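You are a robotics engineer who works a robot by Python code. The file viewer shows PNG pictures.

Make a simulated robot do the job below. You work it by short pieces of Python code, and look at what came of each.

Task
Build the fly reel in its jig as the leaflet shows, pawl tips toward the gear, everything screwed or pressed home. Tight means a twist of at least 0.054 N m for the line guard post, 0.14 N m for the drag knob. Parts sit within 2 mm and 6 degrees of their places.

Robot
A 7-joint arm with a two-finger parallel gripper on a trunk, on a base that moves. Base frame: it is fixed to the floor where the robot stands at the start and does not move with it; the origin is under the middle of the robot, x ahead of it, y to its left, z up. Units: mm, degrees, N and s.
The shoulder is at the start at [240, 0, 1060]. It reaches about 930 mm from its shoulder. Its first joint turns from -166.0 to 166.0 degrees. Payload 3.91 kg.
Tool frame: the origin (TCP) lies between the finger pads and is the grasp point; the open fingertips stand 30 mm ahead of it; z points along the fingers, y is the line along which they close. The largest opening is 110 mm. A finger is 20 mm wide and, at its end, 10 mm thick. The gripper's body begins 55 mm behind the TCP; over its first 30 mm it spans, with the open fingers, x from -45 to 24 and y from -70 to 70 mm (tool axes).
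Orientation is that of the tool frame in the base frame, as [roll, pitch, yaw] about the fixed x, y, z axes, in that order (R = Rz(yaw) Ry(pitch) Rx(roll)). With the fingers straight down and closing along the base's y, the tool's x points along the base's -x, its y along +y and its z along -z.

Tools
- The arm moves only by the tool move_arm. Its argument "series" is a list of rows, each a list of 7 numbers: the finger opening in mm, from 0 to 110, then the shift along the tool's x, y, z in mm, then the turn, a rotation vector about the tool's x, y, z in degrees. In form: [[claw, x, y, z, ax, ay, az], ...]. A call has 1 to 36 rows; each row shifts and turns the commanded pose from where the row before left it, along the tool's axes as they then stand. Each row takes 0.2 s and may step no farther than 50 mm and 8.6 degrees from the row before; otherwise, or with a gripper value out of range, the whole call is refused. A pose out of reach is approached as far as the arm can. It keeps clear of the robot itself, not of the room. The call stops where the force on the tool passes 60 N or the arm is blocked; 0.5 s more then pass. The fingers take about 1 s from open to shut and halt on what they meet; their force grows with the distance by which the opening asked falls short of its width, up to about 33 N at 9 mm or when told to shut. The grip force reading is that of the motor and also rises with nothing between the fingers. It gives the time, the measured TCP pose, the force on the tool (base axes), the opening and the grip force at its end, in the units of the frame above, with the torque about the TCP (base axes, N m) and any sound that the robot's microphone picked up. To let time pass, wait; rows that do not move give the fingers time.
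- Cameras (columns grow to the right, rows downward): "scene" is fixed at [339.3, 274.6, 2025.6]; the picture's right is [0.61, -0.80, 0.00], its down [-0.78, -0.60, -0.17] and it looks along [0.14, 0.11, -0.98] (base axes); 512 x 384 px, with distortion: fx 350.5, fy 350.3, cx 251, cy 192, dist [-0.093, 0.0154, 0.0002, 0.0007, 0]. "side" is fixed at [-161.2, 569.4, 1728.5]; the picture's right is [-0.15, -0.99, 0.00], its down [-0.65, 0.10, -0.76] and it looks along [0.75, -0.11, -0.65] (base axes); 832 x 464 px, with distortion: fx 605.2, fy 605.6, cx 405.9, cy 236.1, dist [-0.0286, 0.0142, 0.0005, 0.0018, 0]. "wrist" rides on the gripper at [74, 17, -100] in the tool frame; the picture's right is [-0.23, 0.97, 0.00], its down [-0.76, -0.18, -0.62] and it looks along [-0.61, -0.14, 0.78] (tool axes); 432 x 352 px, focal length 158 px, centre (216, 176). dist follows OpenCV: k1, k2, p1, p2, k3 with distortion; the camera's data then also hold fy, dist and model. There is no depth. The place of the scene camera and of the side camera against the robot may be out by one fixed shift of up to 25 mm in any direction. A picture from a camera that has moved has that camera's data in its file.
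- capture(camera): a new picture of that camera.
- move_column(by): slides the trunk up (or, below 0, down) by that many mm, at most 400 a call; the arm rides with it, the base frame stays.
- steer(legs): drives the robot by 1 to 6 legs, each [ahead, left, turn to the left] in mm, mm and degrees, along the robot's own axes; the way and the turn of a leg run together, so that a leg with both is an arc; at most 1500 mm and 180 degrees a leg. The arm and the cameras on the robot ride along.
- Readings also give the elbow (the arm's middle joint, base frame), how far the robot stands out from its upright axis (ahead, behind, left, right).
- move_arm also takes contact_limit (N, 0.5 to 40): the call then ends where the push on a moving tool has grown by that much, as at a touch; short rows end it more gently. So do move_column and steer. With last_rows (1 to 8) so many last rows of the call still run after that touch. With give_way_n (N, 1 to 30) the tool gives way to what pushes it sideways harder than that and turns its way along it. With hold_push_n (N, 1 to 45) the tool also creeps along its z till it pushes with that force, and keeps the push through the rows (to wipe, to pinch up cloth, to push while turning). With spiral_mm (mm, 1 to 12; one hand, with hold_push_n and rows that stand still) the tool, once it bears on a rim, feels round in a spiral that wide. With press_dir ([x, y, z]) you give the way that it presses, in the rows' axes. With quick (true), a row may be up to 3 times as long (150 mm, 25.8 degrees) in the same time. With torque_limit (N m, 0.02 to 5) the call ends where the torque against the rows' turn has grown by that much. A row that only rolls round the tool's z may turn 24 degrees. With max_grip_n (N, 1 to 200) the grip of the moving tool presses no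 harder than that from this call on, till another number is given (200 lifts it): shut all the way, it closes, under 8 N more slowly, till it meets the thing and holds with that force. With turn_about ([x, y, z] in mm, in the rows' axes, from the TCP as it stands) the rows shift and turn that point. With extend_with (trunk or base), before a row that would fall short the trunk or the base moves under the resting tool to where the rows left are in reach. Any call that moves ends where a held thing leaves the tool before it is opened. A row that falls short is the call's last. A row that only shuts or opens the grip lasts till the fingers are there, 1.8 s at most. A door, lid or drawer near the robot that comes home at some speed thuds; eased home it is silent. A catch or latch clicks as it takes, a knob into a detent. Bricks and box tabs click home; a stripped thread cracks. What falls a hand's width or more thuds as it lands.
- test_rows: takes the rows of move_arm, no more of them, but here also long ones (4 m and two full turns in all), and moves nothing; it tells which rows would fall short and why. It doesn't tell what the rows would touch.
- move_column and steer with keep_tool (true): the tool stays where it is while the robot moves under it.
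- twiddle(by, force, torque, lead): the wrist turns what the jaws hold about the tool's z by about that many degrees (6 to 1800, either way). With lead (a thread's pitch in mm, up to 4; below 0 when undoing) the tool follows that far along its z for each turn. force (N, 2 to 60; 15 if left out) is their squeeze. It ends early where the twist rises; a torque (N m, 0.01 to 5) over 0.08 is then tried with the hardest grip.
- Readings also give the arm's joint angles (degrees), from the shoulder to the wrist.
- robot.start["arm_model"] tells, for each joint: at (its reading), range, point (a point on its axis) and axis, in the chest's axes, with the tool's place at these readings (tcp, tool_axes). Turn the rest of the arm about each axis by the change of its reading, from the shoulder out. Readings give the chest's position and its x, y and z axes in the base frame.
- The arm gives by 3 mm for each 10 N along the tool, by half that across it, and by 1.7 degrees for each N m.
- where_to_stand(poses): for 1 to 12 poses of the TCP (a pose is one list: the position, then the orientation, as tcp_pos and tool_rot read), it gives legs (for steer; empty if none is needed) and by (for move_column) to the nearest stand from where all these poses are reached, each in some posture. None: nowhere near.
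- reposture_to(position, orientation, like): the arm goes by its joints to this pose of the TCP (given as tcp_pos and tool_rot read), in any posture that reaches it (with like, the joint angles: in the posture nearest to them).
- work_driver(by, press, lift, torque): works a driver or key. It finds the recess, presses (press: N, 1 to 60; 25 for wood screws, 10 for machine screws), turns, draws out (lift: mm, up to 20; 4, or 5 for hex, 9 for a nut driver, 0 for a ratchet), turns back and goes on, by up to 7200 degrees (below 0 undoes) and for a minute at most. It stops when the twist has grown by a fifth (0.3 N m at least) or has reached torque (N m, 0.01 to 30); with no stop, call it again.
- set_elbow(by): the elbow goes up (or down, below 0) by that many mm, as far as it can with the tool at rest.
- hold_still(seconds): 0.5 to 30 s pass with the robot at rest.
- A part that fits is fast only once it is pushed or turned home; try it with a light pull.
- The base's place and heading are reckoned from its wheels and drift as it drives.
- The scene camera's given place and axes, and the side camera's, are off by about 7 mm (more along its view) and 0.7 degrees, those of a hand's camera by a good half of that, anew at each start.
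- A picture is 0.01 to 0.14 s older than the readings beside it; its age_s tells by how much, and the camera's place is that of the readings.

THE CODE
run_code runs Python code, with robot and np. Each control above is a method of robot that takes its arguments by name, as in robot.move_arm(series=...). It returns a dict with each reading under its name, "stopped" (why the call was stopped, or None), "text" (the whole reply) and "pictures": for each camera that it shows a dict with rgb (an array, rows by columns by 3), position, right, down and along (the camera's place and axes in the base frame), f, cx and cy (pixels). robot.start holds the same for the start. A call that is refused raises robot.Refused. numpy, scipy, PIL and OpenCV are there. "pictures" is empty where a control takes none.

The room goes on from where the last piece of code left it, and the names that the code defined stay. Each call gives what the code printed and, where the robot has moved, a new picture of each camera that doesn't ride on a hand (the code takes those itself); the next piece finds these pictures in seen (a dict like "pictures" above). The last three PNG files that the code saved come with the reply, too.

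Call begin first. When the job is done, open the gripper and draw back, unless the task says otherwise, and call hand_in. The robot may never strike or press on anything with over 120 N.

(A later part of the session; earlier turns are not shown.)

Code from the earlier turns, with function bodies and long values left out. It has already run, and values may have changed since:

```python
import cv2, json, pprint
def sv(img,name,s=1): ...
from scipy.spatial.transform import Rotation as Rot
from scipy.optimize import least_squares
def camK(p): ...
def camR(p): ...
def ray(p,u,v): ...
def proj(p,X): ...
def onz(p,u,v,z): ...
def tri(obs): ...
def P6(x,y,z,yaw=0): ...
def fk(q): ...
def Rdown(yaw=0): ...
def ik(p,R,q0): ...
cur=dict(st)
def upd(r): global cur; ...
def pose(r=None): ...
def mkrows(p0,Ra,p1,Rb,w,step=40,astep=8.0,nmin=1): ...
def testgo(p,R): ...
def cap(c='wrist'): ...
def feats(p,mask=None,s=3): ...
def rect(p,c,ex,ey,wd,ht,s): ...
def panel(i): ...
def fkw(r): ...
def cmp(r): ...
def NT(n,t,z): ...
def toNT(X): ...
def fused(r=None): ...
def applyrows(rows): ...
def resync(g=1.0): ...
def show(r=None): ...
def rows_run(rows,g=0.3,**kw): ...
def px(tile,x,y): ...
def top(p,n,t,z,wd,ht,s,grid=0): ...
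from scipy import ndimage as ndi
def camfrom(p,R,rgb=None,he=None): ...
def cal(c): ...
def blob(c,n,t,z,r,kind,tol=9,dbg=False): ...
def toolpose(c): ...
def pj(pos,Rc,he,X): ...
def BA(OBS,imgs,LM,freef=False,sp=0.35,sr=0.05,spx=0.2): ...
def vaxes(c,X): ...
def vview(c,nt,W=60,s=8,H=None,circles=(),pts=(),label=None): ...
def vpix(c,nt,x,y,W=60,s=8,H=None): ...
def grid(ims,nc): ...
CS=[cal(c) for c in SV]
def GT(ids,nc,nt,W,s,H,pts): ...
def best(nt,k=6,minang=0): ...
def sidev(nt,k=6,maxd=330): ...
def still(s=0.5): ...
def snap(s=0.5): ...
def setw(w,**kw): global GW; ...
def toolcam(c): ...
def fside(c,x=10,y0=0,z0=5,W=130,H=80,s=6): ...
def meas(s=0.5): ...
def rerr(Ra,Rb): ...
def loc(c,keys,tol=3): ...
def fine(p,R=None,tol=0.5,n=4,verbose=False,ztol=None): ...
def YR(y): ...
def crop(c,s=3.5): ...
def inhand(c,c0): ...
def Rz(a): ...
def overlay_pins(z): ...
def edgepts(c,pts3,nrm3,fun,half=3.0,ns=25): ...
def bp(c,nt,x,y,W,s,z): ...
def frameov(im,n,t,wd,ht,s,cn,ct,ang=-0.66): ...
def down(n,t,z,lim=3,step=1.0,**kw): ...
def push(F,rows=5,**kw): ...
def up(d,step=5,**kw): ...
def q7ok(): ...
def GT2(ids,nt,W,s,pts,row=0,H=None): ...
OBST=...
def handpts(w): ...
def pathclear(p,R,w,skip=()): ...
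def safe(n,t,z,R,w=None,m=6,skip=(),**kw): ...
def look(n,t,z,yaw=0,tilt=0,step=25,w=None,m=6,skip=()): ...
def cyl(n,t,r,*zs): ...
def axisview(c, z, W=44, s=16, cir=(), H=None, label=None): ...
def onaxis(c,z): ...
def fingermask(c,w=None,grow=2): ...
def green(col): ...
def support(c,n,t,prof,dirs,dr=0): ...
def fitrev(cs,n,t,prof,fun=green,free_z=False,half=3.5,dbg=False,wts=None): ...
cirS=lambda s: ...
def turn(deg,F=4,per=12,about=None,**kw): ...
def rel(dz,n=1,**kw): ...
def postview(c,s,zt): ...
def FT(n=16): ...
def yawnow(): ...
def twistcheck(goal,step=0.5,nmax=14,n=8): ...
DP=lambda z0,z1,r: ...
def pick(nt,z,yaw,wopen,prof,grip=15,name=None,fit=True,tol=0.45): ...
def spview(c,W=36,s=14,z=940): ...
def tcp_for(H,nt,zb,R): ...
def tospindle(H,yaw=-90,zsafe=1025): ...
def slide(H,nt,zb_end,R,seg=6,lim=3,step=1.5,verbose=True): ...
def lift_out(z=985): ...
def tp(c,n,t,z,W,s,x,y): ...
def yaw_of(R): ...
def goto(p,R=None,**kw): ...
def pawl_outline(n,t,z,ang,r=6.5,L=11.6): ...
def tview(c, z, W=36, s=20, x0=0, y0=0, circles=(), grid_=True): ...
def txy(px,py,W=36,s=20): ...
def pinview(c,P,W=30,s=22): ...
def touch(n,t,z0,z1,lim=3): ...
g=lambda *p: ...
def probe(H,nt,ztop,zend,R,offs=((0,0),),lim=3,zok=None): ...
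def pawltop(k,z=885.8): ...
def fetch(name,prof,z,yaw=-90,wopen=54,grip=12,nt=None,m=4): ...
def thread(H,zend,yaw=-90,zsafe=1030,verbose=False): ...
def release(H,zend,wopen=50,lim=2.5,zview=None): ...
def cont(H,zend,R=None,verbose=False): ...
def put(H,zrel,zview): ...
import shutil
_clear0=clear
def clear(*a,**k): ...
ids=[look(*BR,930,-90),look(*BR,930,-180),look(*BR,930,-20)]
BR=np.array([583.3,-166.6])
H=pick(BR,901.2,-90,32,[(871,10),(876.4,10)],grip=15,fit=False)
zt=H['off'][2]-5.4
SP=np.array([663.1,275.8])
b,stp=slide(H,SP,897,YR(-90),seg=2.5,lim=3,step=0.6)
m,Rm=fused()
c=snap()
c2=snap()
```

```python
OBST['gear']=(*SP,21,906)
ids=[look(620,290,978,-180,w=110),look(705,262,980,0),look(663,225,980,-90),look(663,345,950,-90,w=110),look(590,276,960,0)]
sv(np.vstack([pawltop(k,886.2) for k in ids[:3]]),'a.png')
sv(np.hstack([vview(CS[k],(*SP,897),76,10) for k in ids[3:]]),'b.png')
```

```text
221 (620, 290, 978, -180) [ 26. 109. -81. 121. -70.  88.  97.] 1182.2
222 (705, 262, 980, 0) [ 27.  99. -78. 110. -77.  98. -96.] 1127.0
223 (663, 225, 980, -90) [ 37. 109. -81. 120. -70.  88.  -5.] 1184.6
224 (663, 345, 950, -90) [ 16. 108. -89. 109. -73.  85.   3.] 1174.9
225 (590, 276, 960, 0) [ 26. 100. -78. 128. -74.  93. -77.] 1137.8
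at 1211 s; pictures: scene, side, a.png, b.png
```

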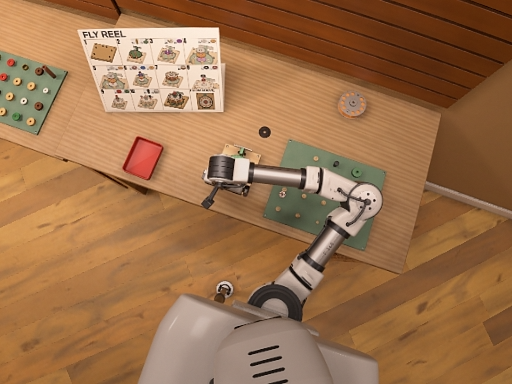

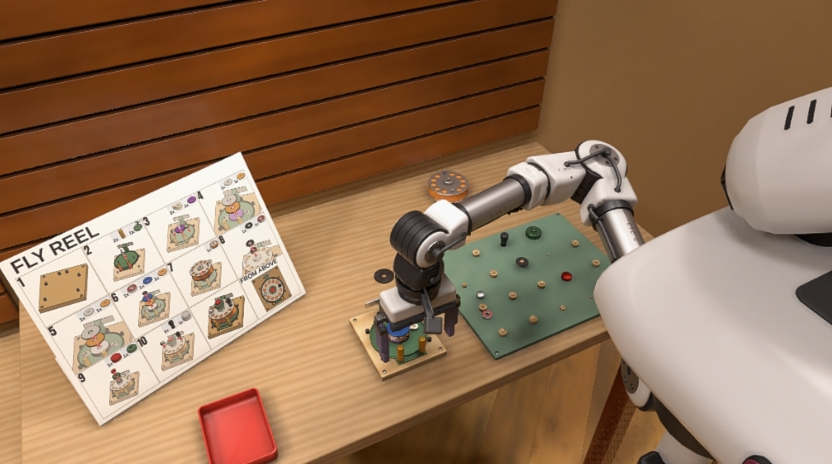

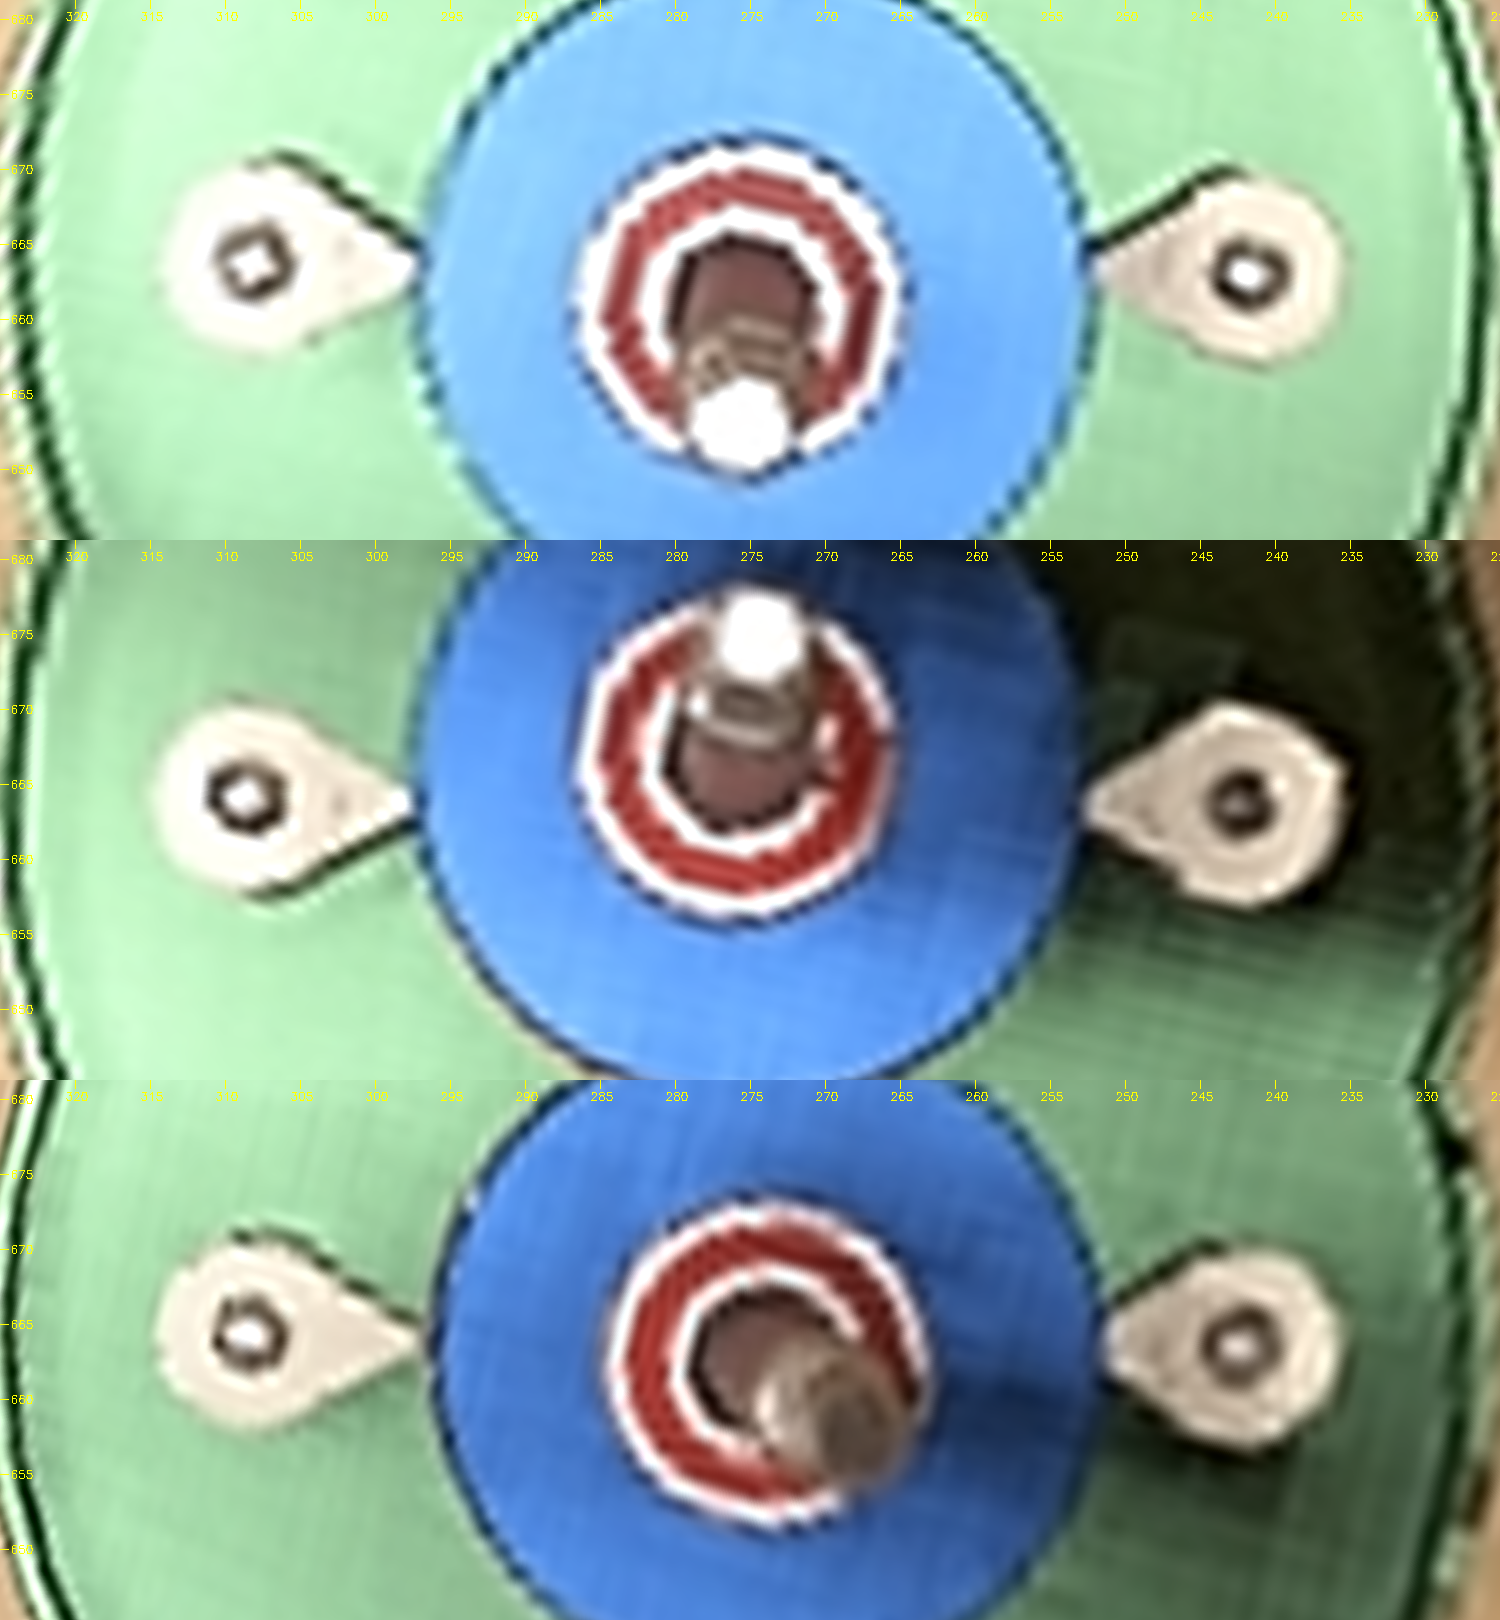

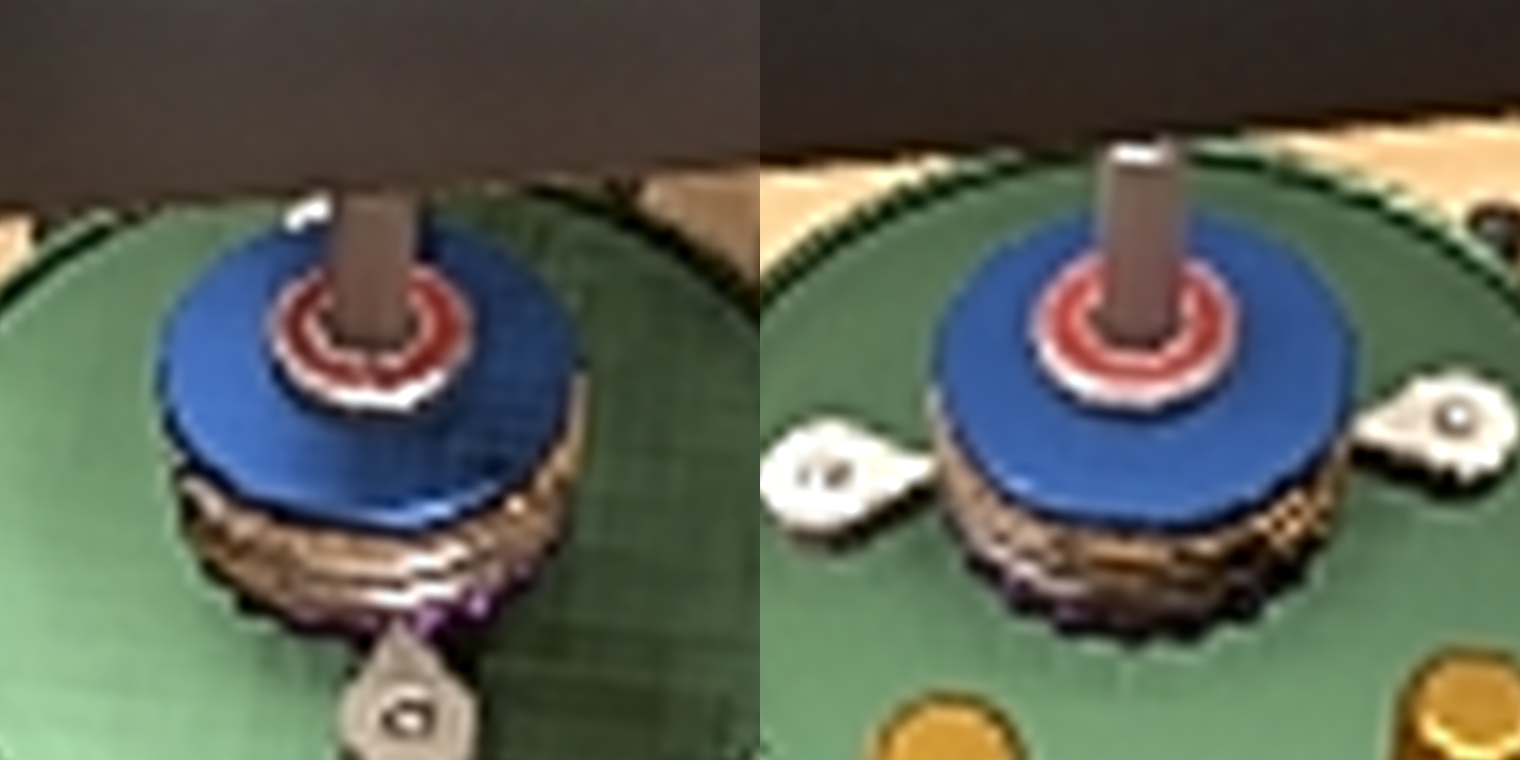

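```python
SP=np.array([663.6,275.2]);PINL=np.array([664.0,308.3]);PINR=np.array([663.3,242.2])
def press_on(n,t,z0,z1,F,R,skip=()):
    fine(NT(n,t,z0),R,tol=0.7,n=2)
    down(n,t,z1,lim=3,step=0.6,quiet=True)
    out=[]
    for f in F:
        r=push(f,rows=6);out.append(toNT(fused()[0])[2].round(2))
        if 'sound' in r['text'] or 'click' in r['text']: print(r['text'])
    rel(F[-1]*0.3+0.5,n=3);up(10,g=1);return out
safe(590,276,1000,YR(0),w=2);safe(664,312,1000,YR(-90));safe(664,312,925,YR(-90),m=3,step=10)
print('L',press_on(664,312,920,910,(5,18),YR(-90)))
safe(664,312,1000,YR(-90),m=2);safe(663.3,238.5,1000,YR(-90));safe(663.3,238.5,925,YR(-90),m=3,step=10)
print('R',press_on(663.3,238.5,920,910,(5,18),YR(-90)))
safe(663.3,238.5,1000,YR(-90),m=2)
ids=[look(663,225,980,-90,w=110),look(620,290,978,-180)]
sv(np.vstack([pawltop(k,886.2) for k in ids]),'a.png')
```

```text
fine 2 err [0.87 0.57 1.06] [-0.02 -0.   -0.04] img 226
t 1223.8 NT [664.68 312.22 915.47] rot [-180.0, 0.0, 107.6] F [0.4, 0.3, 0.1] T [0.03, -0.04, 0.0] w 0.1 gf 23.3 q [21, 106, -91, 114, -76, 82, 2] ez 1159.7 stop stopped in row 12: the force on the tool changed by as much as was asked; the commanded pose now lies on the row's line, as far along as the tool got
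t 1225.1 NT [664.9  311.71 915.65] rot [179.9, -0.1, 107.6] F [0.6, 0.4, 5.3] T [-0.01, -0.03, 0.0] w 0.1 gf 23.3 q [21, 106, -91, 114, -76, 82, 2] ez 1157.4 stop None
t 1226.5 NT [665.18 311.41 915.85] rot [179.8, 0.0, 107.6] F [0.1, -1.7, 18.5] T [-0.07, -0.01, 0.04] w 0.1 gf 23.1 q [21, 106, -92, 114, -76, 82, 2] ez 1158.6 stop None
t 1227.8 NT [667.22 311.62 916.  ] rot [-180.0, -0.1, 107.6] F [-0.6, 0.8, 5.4] T [0.0, -0.01, 0.0] w 0.1 gf 23.2 q [21, 106, -91, 114, -76, 82, 2] ez 1160.6 stop None
   mean F [-0.92, 0.59, 4.21]
L [np.float64(915.65), np.float64(915.85)]
fine 0 err [-0.03 -0.16  0.89] [ 0.02 -0.01 -0.03] img 227
t 1236.4 NT [663.08 239.22 916.55] rot [-180.0, -0.1, 107.6] F [-0.2, 0.1, 0.0] T [-0.04, -0.02, -0.02] w 0.1 gf 23.3 q [33, 101, -87, 122, -79, 87, -1] ez 1133.1 stop stopped in row 10: the force on the tool changed by as much as was asked; the commanded pose now lies on the row's line, as far along as the tool got
t 1237.7 NT [663.19 239.23 916.69] rot [179.9, -0.1, 107.6] F [-0.2, -0.5, 4.8] T [0.01, -0.02, 0.01] w 0.1 gf 23.3 q [33, 101, -87, 122, -79, 87, -1] ez 1133.1 stop None
t 1239.1 NT [664.64 238.2  916.46] rot [179.8, -0.2, 107.6] F [-0.7, -0.7, 16.7] T [0.01, 0.06, 0.02] w 0.1 gf 23.1 q [33, 101, -87, 122, -79, 86, -1] ez 1136.3 stop None
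t 1240.4 NT [664.2  238.29 916.28] rot [180.0, -0.2, 107.6] F [0.9, -0.1, 2.7] T [0.06, 0.0, 0.0] w 0.1 gf 23.0 q [33, 101, -87, 122, -79, 87, -1] ez 1132.2 stop None
   mean F [-0.27, 0.16, 2.67]
R [np.float64(916.69), np.float64(916.46)]
228 (663, 225, 980, -90) [ 36. 105. -79. 120. -71.  92.  -3.] 1163.6
229 (620, 290, 978, -180) [ 26. 109. -81. 121. -69.  88.  96.] 1183.5
at 1249 s; pictures: scene, side, a.png
```

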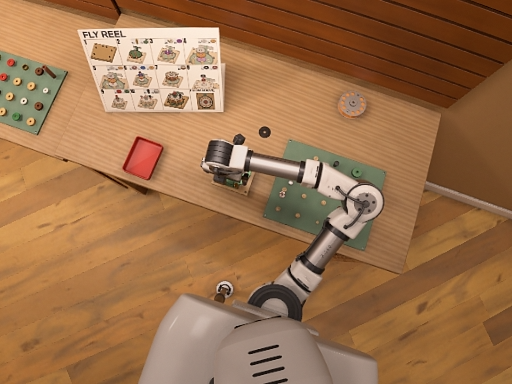

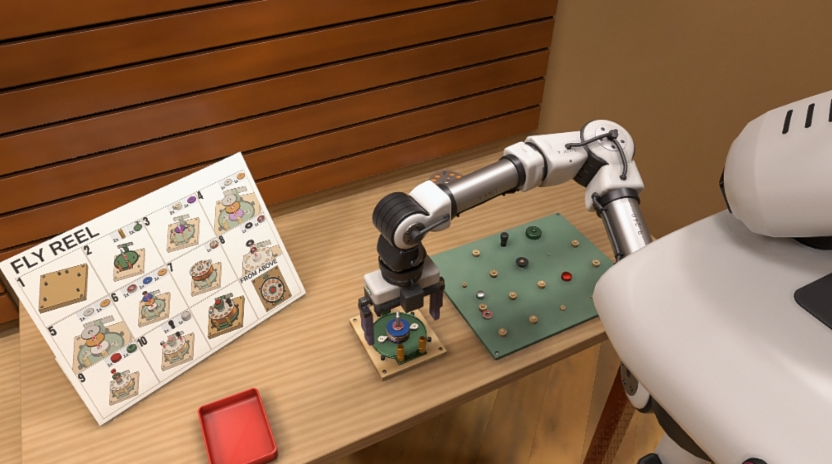

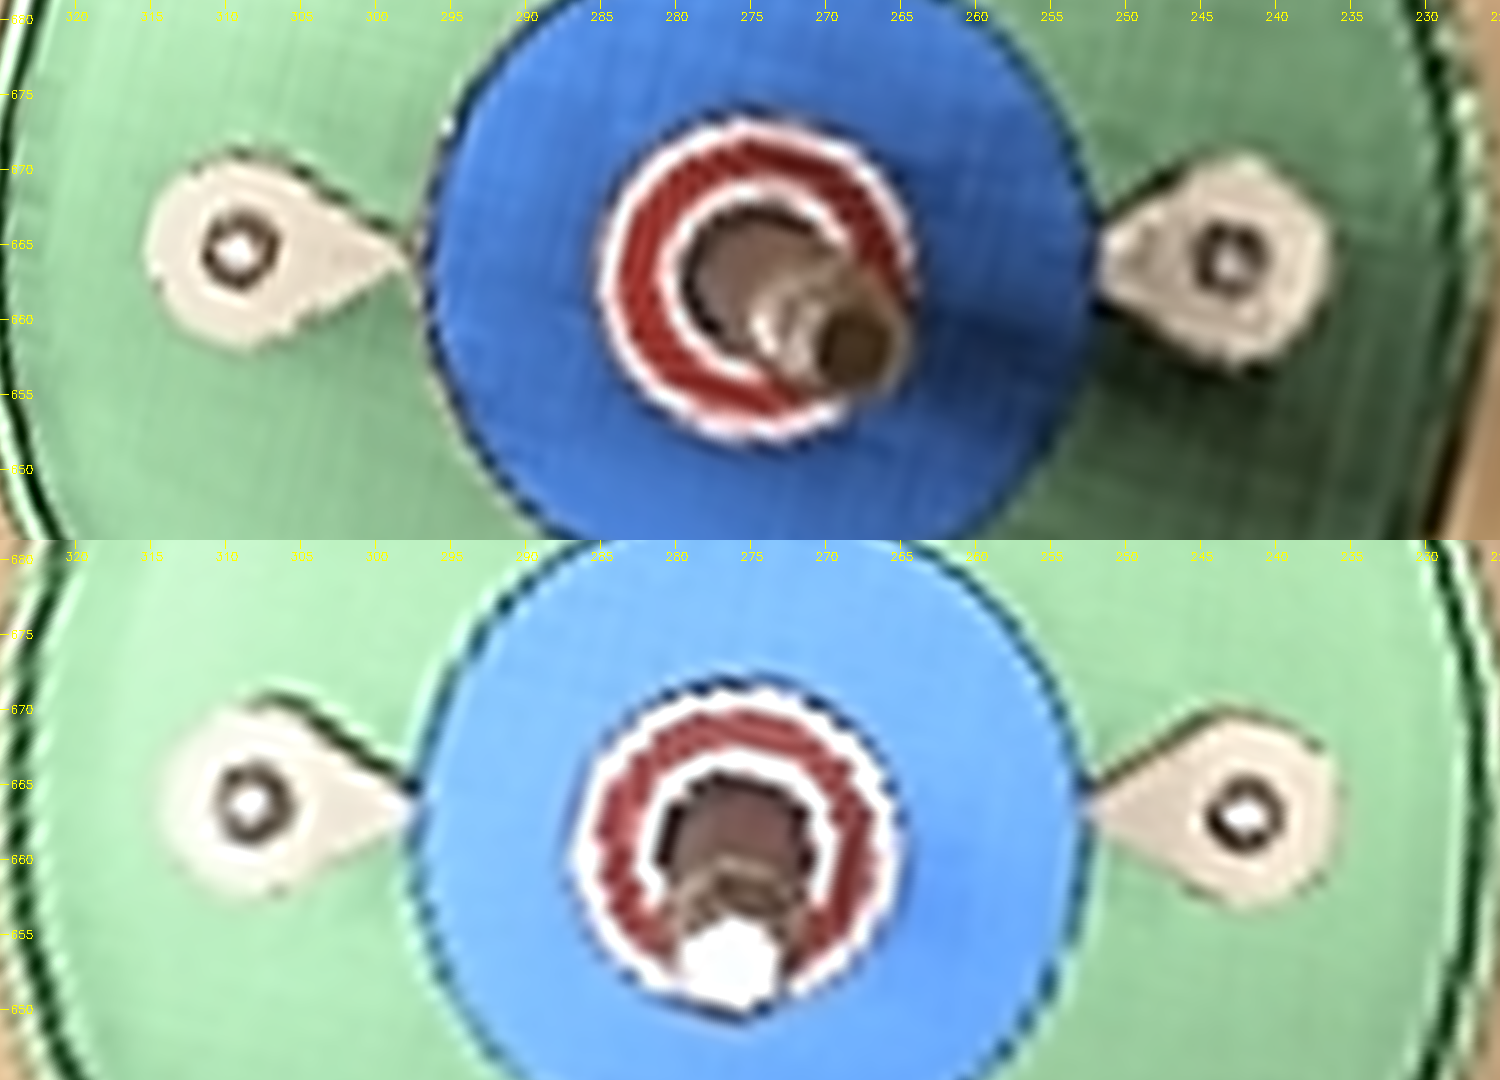

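```python
safe(700,150,1010,YR(-90));safe(880,0,1010,YR(-90))
for z in (1000,915):
    print(z,testgo(NT(1016,-32,z),YR(-100)))
print(cur['chest position'],toNT(cur['chest position']),cur['trunk travel left (down, up)'])
SPL=(1016,-32,890)
sv(np.hstack([vview(CS[k],SPL,110,6.5,label=k) for k in (29,34)]),'a.png')
```

```text
1000 would fall short: row 3 (row 3: the arm is stretched; short by 8.0 mm and 1.0 degrees; the last pose is in reach with the trunk moved by 50.0 mm; with extend_with the robot looks for a place from which the rows are in reach)
915 every row is in reach
[177.3, 109.1, 1060.2] [ 202.59   47.91 1060.2 ] [-578.0, 105.0]
at 1255 s; pictures: scene, side, a.png
```

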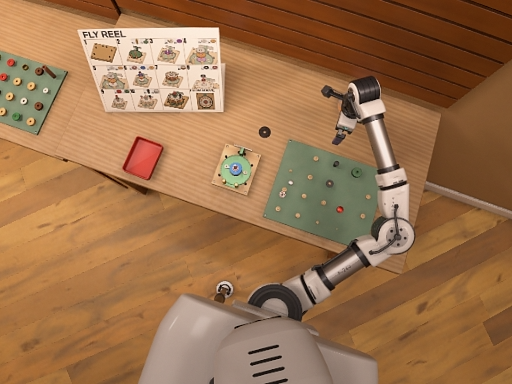

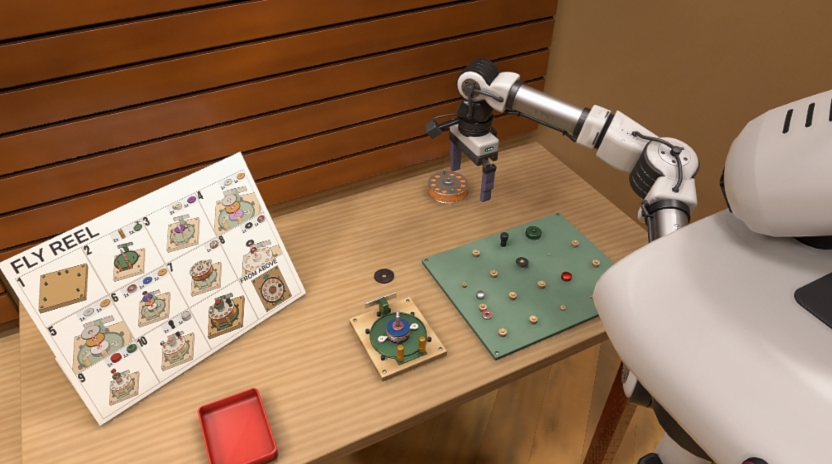

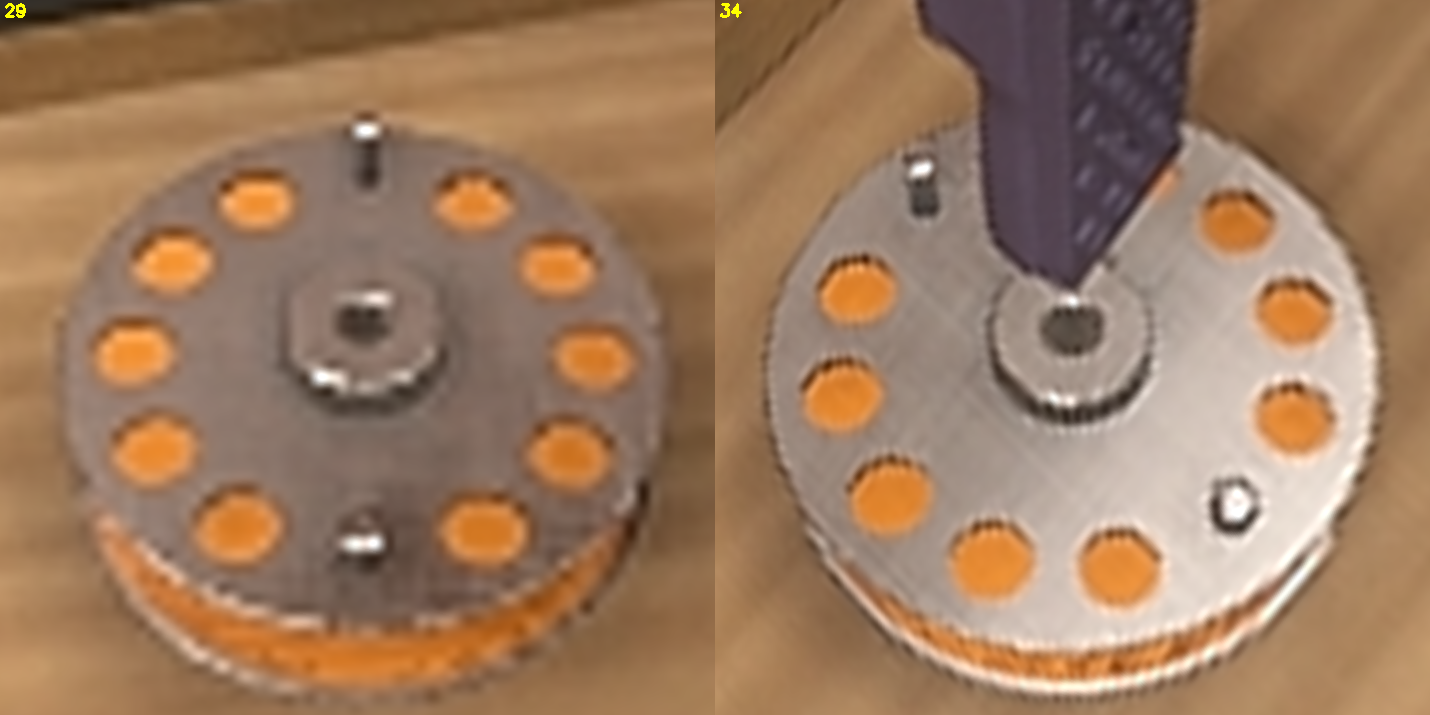

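```python
r=upd(robot.steer(legs=[[40,0,0]]));resync(1);show();print(r['robot x, y, heading'],r['stands out'])
ids=[look(1000,-32,985,-100),look(990,-32,985,-180),look(1000,-32,985,-10)]
sv(np.hstack([vview(CS[k],SPL,110,4.8,label=k) for k in ids]),'a.png')
sv(np.hstack([top(CS[k],1016,-32,893,104,104,5,10) for k in ids]),'b.png')
```

```text
t 1256.5 NT [ 917.88   -1.3  1012.73] rot [180.0, 0.1, 107.6] F [0.1, 0.3, 0.4] T [0.0, 0.0, 0.01] w 110.0 gf 0.0 q [45, 103, -82, 80, -78, 100, -53] ez 1148.9 stop None
[81.1, 79.1, 17.7] [885.0, 340.0, 340.0, 340.0]
230 (1000, -32, 985, -100) [ 34. 101. -87.  54. -82.  99. -58.] 1131.0
231 (990, -32, 985, -180) [ 36. 103. -90.  58. -79.  97.  23.] 1138.3
232 (1000, -32, 985, -10) [  33.  100.  -86.   54.  -84.   99. -149.] 1125.2
at 1269 s; pictures: scene, side, a.png, b.png
```

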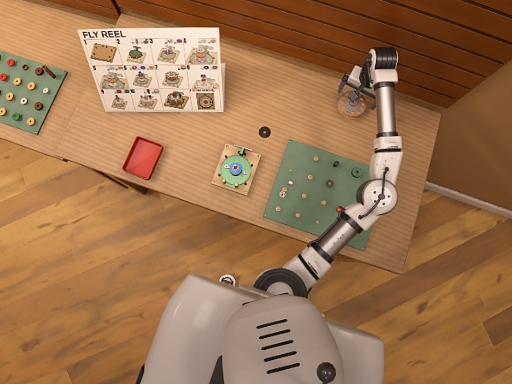

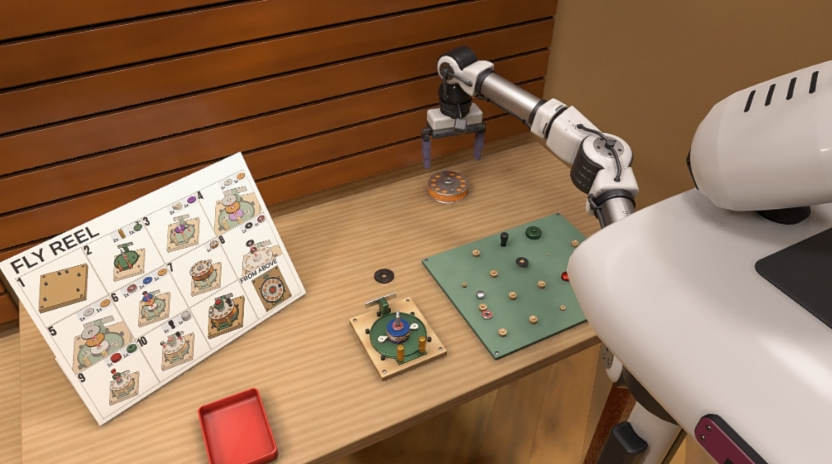

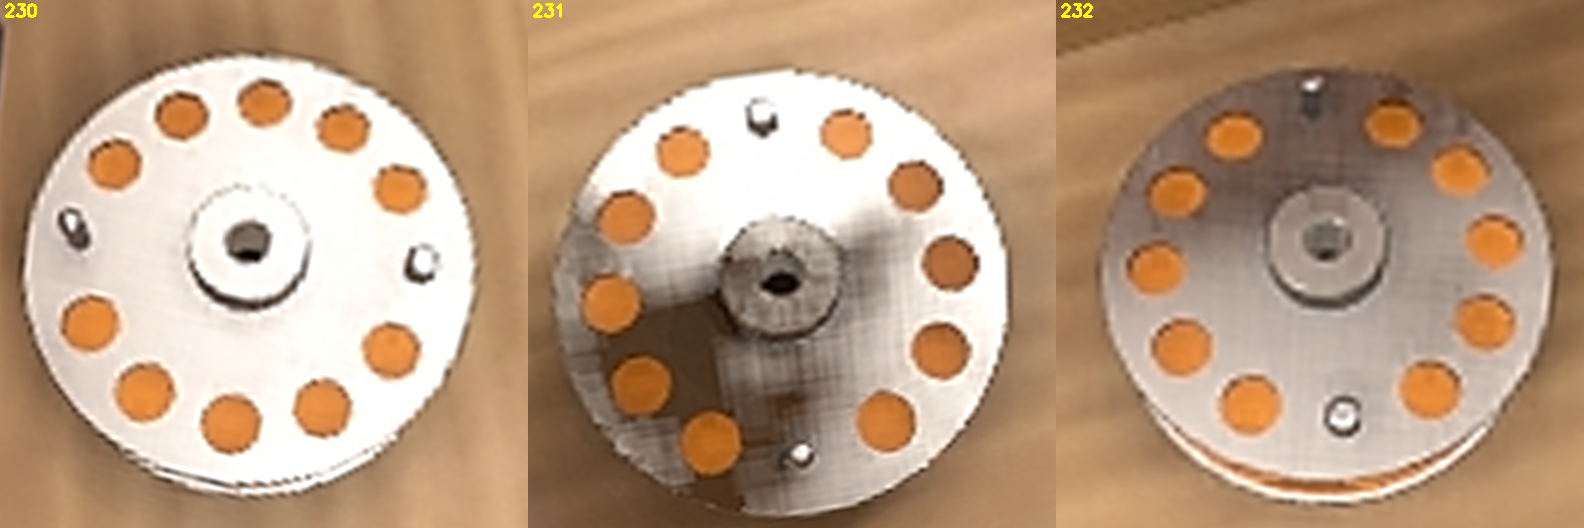

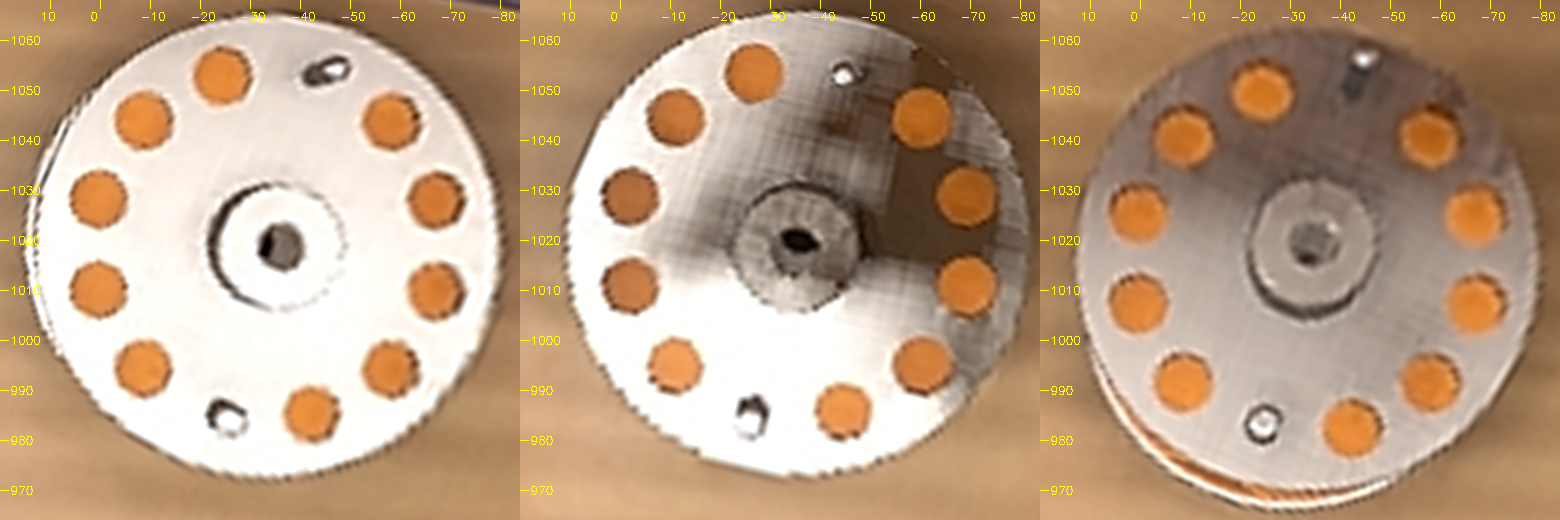

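```python
def holes(c,n,t,z,W=100,s=5):
    im=top(c,n,t,z,W,W,s).astype(float);im=cv2.GaussianBlur(im,(0,0),1.2)
    sat=(im[...,0]-im[...,2])/(im[...,0]+8)
    yy,xx=np.mgrid[:im.shape[0],:im.shape[1]];rr=np.hypot(yy-W*s/2,xx-W*s/2)/s
    m=ndi.binary_opening((sat>0.56)&(im[...,0]>70)&(rr<45),iterations=3);lab,k=ndi.label(m);out=[]
    for i in range(1,k+1):
        mm=lab==i;a=mm.sum()/s/s
        if not 70<a<135: continue
        ys,xs=np.nonzero(mm);ev=np.linalg.eigvalsh(np.cov(ys,xs))
        if ev[1]/ev[0]>1.45: continue
        out.append(proj(c,NT(n+W/2-(ys.mean()+.5)/s,t+W/2-(xs.mean()+.5)/s,z))[0])
    return np.array(out)
HA=np.radians([30,60,90,120,150,210,240,270,300,330])
def spoolpts(x): 
    a=HA+np.radians(x[3]);return np.array([NT(x[0]+x[4]*np.cos(b),x[1]+x[4]*np.sin(b),x[2]) for b in a])
def fitspool(cs,x0,fix=()):
    x0=np.array(x0,float);ob=[holes(c,*x0[:3]) for c in cs]
    def f(x):
        P=spoolpts(x);e=[]
        for c,o in zip(cs,ob):
            uv=proj(c,P)
            for q in o: e+=list(uv[np.argmin(np.linalg.norm(uv-q,axis=1))]-q)
        return np.r_[e,[(x[i]-x0[i])*100 for i in fix]]
    s=least_squares(f,x0,loss='soft_l1',f_scale=0.3,x_scale=1);print('spool',s.x,[len(o) for o in ob],'rms',np.sqrt(np.mean(s.fun**2)).round(2));return s.x
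xs=fitspool([CS[k] for k in ids],[1018,-33.5,890,-15,34.5])
for k in ids: fitspool([CS[k]],xs,fix=(2,4))
g=lambda *p:GT(ids,3,SPL,110,4.8,110,p)
print('hub hole',g((249,242),(780,277),(1327,239)))
print('long pin',g((69,219),(802,453),(1312,85)))
print('short stud',g((425,257),(763,108),(1342,410)))
```

```text
spool [1018.56  -35.05  887.49  -15.2    35.95] [10, 4, 10] rms 0.29
spool [1018.71  -35.3   887.49  -15.21   35.95] [10] rms 0.04
spool [1018.43  -35.42  887.49  -15.18   35.95] [4] rms 0.05
spool [1018.5   -34.39  887.49  -15.11   35.95] [10] rms 0.11
hub hole (array([1018.64,  -35.26,  894.61]), array([0.4, 0.4, 0.6]))
long pin (array([1053.19,  -44.58,  898.3 ]), array([0.9, 0.1, 0.9]))
short stud (array([983.74, -25.37, 895.54]), array([0.5, 0.2, 0.7]))
at 1269 s; pictures: none, as the robot has not moved
```

```python
R=YR(-104.5);OBST['spool']=(1018.6,-35.1,47,899)
safe(1018.6,-35.1,960,R)
c1=fine(NT(1018.6,-35.1,935),R,tol=0.7);x1=fitspool([c1],xs,fix=(2,4))
down(x1[0],x1[1],894.5,lim=3,step=2.5)
assert not cur['stopped']
c2=fine(NT(x1[0],x1[1],893.5),R,tol=0.5);x2=fitspool([c2],xs,fix=(2,4))
print('offset',c2['tR'].T@(NT(*x2[:3])-c2['tp']))
sv(vview(c2,(x2[0],x2[1],885),140,6),'a.png')
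```

```text
fine 1 err [-0.02  0.36 -0.31] [-0.13  0.12 -0.17] img 233
spool [1018.4   -34.83  887.49  -15.27   35.95] [10] rms 0.05
t 1279.4 NT [1018.24  -35.53  894.04] rot [-179.9, 0.2, 93.0] F [-0.8, -0.4, 0.9] T [0.0, -0.01, 0.01] w 110.0 gf 0.1 q [32, 94, -92, 50, -85, 92, -56] ez 1088.5 stop None
fine 4 err [0.57 1.14 0.63] [-0.11  0.11 -0.1 ] img 234
spool [1018.77  -34.76  887.49  -15.08   35.95] [10] rms 0.09
offset [-1.08  0.11  6.65]
at 1283 s; pictures: scene, side, a.png
```

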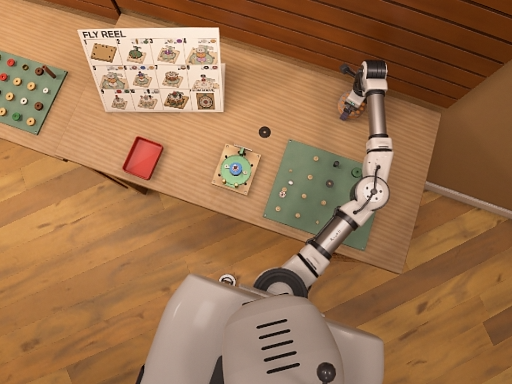

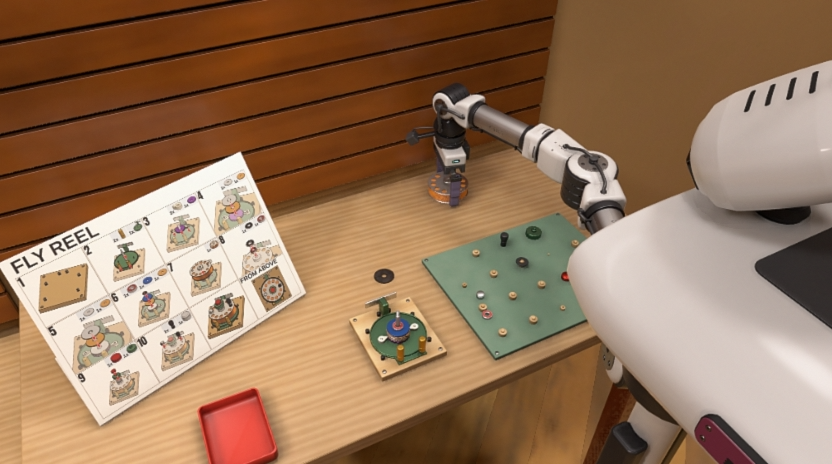

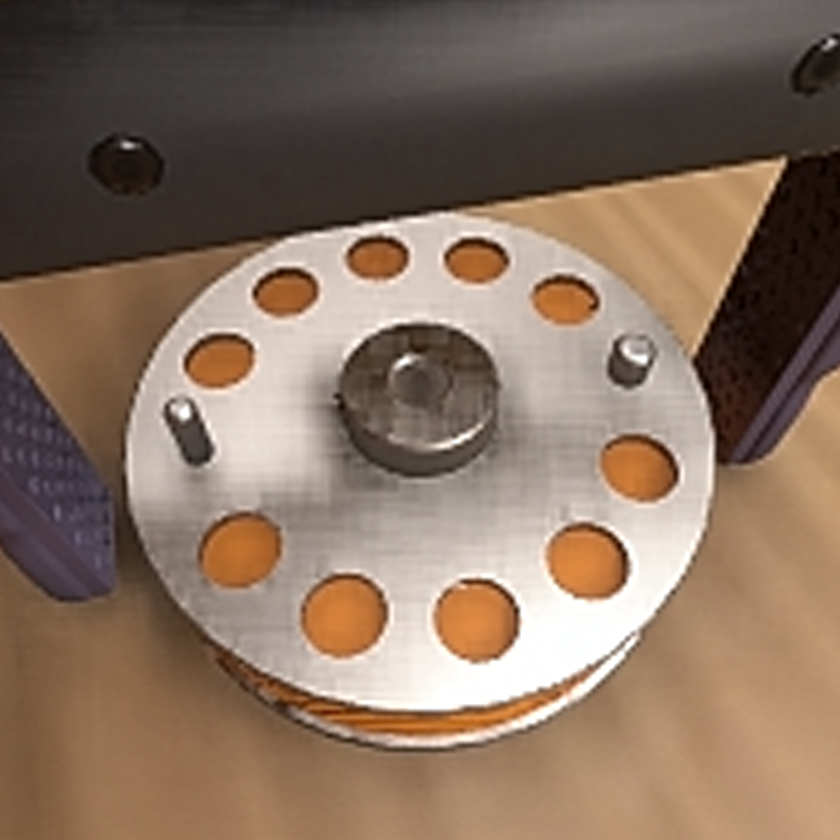

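```python
def spool_inhand(c,x0):
    # x0: tool-frame centre of the hole plane (3), tilt x,y (deg), turn (deg) of the long pin from tool x toward tool y
    tc=toolcam(c);fake=camfrom(np.zeros(3),YR(0),c['rgb']);q=toNT(YR(0)@np.array(x0[:3]));o=holes(fake,*q)
    def pts(x):
        a=HA+np.radians(x[5]);P=np.c_[35.95*np.cos(a),35.95*np.sin(a),0*a]
        return P@Rot.from_rotvec([x[3],x[4],0],degrees=True).as_matrix().T+x[:3]
    def f(x):
        uv=proj(tc,pts(x));return np.concatenate([uv[np.argmin(np.linalg.norm(uv-p,axis=1))]-p for p in o])
    s=least_squares(f,np.array(x0,float),loss='soft_l1',f_scale=0.3);print('in hand',s.x,len(o),np.sqrt(np.mean(s.fun**2)).round(2));return s.x
h0=spool_inhand(c2,[-1,0,6.6,0,0,90])
setw(99);setw(0,max_grip_n=20);c3=snap();show();h1=spool_inhand(c3,h0)
up(10,step=2,g=0);up(60,step=10);c4=snap();show();h2=spool_inhand(c4,h0)
OBST.pop('spool')
```

```text
in hand [-1.09  0.11  6.67 -0.15  0.42 89.82] 10 0.06
t 1285.3 NT [1019.11  -33.73  894.28] rot [-179.9, 0.2, 93.0] F [0.1, 0.4, 0.3] T [-0.06, 0.0, -0.03] w 97.2 gf 19.3 q [31, 94, -92, 50, -85, 92, -56] ez 1086.7 stop None
in hand [-1.04  0.22  6.66 -0.31  0.5  89.84] 10 0.07
t 1288.8 NT [1018.68  -34.71  963.14] rot [-179.9, 0.2, 93.0] F [-0.3, -0.7, -0.7] T [-0.01, 0.0, 0.04] w 97.2 gf 19.3 q [30, 100, -90, 47, -83, 97, -58] ez 1121.4 stop None
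in hand [-1.14  0.23  6.82 -0.15  0.55 89.92] 10 0.06
at 1289 s; pictures: scene, side
```

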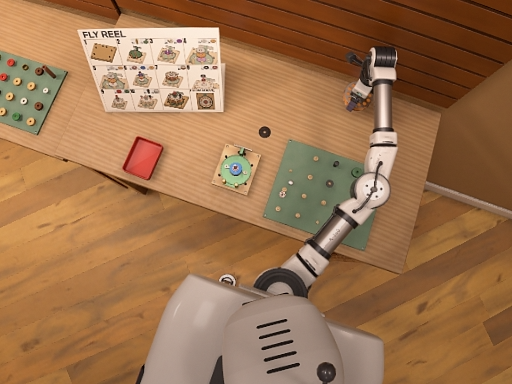

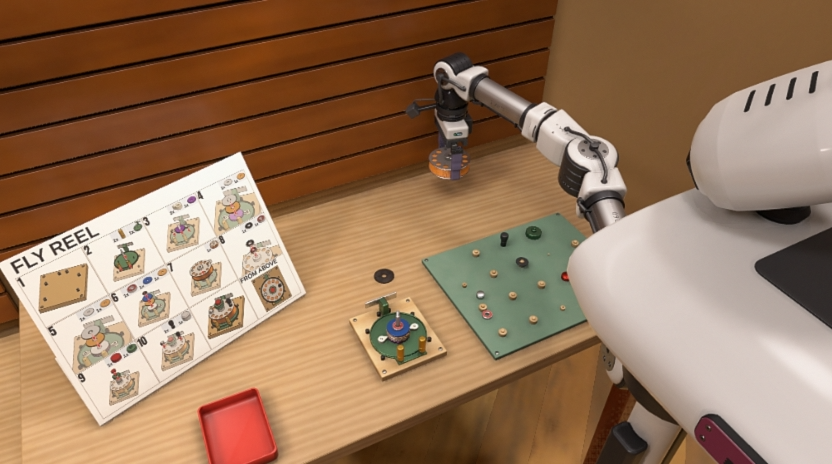

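```python
HS={'off':np.array([-1.1,0.2,33.6])}
goto(NT(950,-20,1020),step=20,quiet=True)
safe(663,205,1020,YR(-90),step=20)
ids=[look(650,215,992,-90),look(615,235,992,-135),look(603,288,992,-180)]
sv(np.hstack([vview(CS[k],(*SP,935),40,13,circles=[(*SP,943,2.3),(*SP,930,4),(*SP,905,10)],label=k) for k in ids]),'a.png')
print(spool_inhand(CS[-1],h0))
```

```text
237 (650, 215, 992, -90) [ 40. 109. -75. 129. -66.  90.   2.] 1185.6
238 (615, 235, 992, -135) [ 36. 110. -74. 132. -64.  88.  53.] 1194.3
239 (603, 288, 992, -180) [ 25. 109. -76. 128. -66.  89. 105.] 1186.7
in hand [-1.07  0.27  6.89  0.46  0.48 89.94] 10 0.2
[-1.07  0.27  6.89  0.46  0.48 89.94]
at 1302 s; pictures: scene, side, a.png
```

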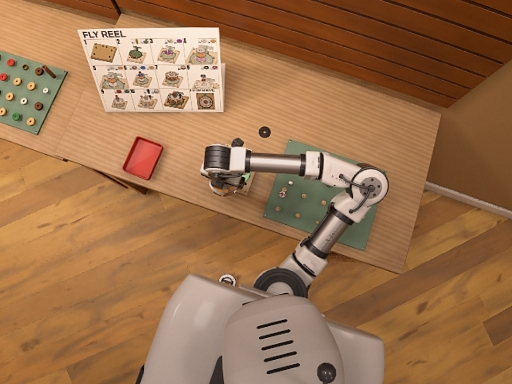

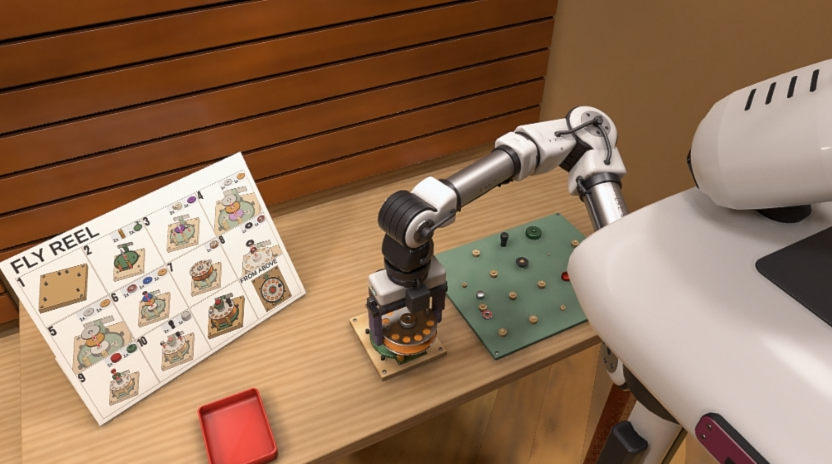

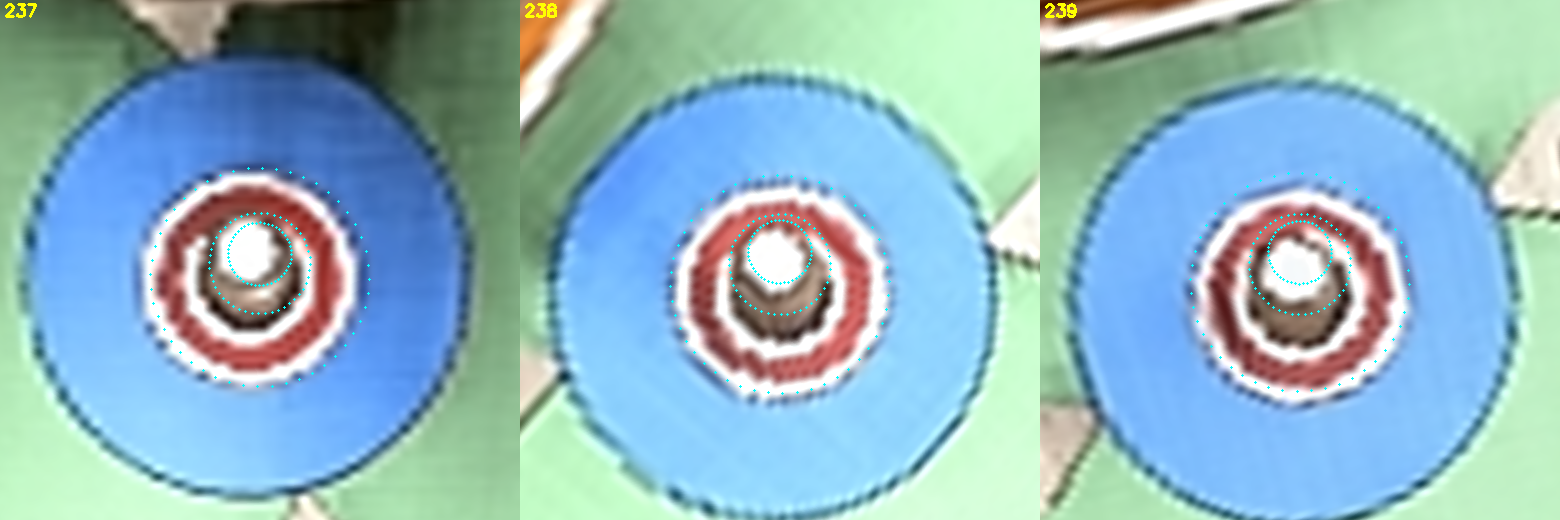

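```python
X,e=GT(ids,3,(*SP,935),40,13,40,[(254,252),(778,259),(1297,268)]);print(X,e)
SP=np.array([664.3,275.2]);OBST['spindle']=(*SP,4,943)
R=YR(-179.9)
goto(tcp_for(HS,SP,958,R),R,step=10,quiet=True)
fine(tcp_for(HS,SP,947,R),R,tol=0.5,n=3)
b,stp=slide(HS,SP,915,R,seg=4,lim=3.5,step=1.2)
c=snap();spool_inhand(c,h0);sv(tview(c,-0.5,W=50,s=12),'a.png')
```

```text
[664.01 274.79 938.91] [0.1 0.3 0.3]
fine 1 err [ 0.17 -0.35 -0.24] [ 0.09  0.02 -0.  ] img 240
   bottom [663.24 275.93 943.19] F [-0.3, -0.5, -1.0] 
   bottom [664.85 274.9  938.79] F [0.8, 0.1, 0.3] 
   bottom [664.6  275.68 935.13] F [-0.1, 0.3, -0.4] 
   bottom [665.53 275.51 931.53] F [0.1, -0.4, -1.9] 
   bottom [664.21 275.54 927.46] F [-0.1, -0.7, -0.4] 
   bottom [663.68 275.1  923.03] F [0.4, 0.7, -0.9] 
   bottom [664.22 275.19 919.18] F [0.5, 0.1, -1.4] 
   bottom [663.86 274.39 915.59] F [-0.2, -0.7, -0.2] 
   bottom [664.92 275.65 914.36] F [0.2, -0.6, -1.3] 
in hand [-1.33  0.21  7.26  0.32 -0.02 89.95] 8 0.09
at 1316 s; pictures: scene, side, a.png
```

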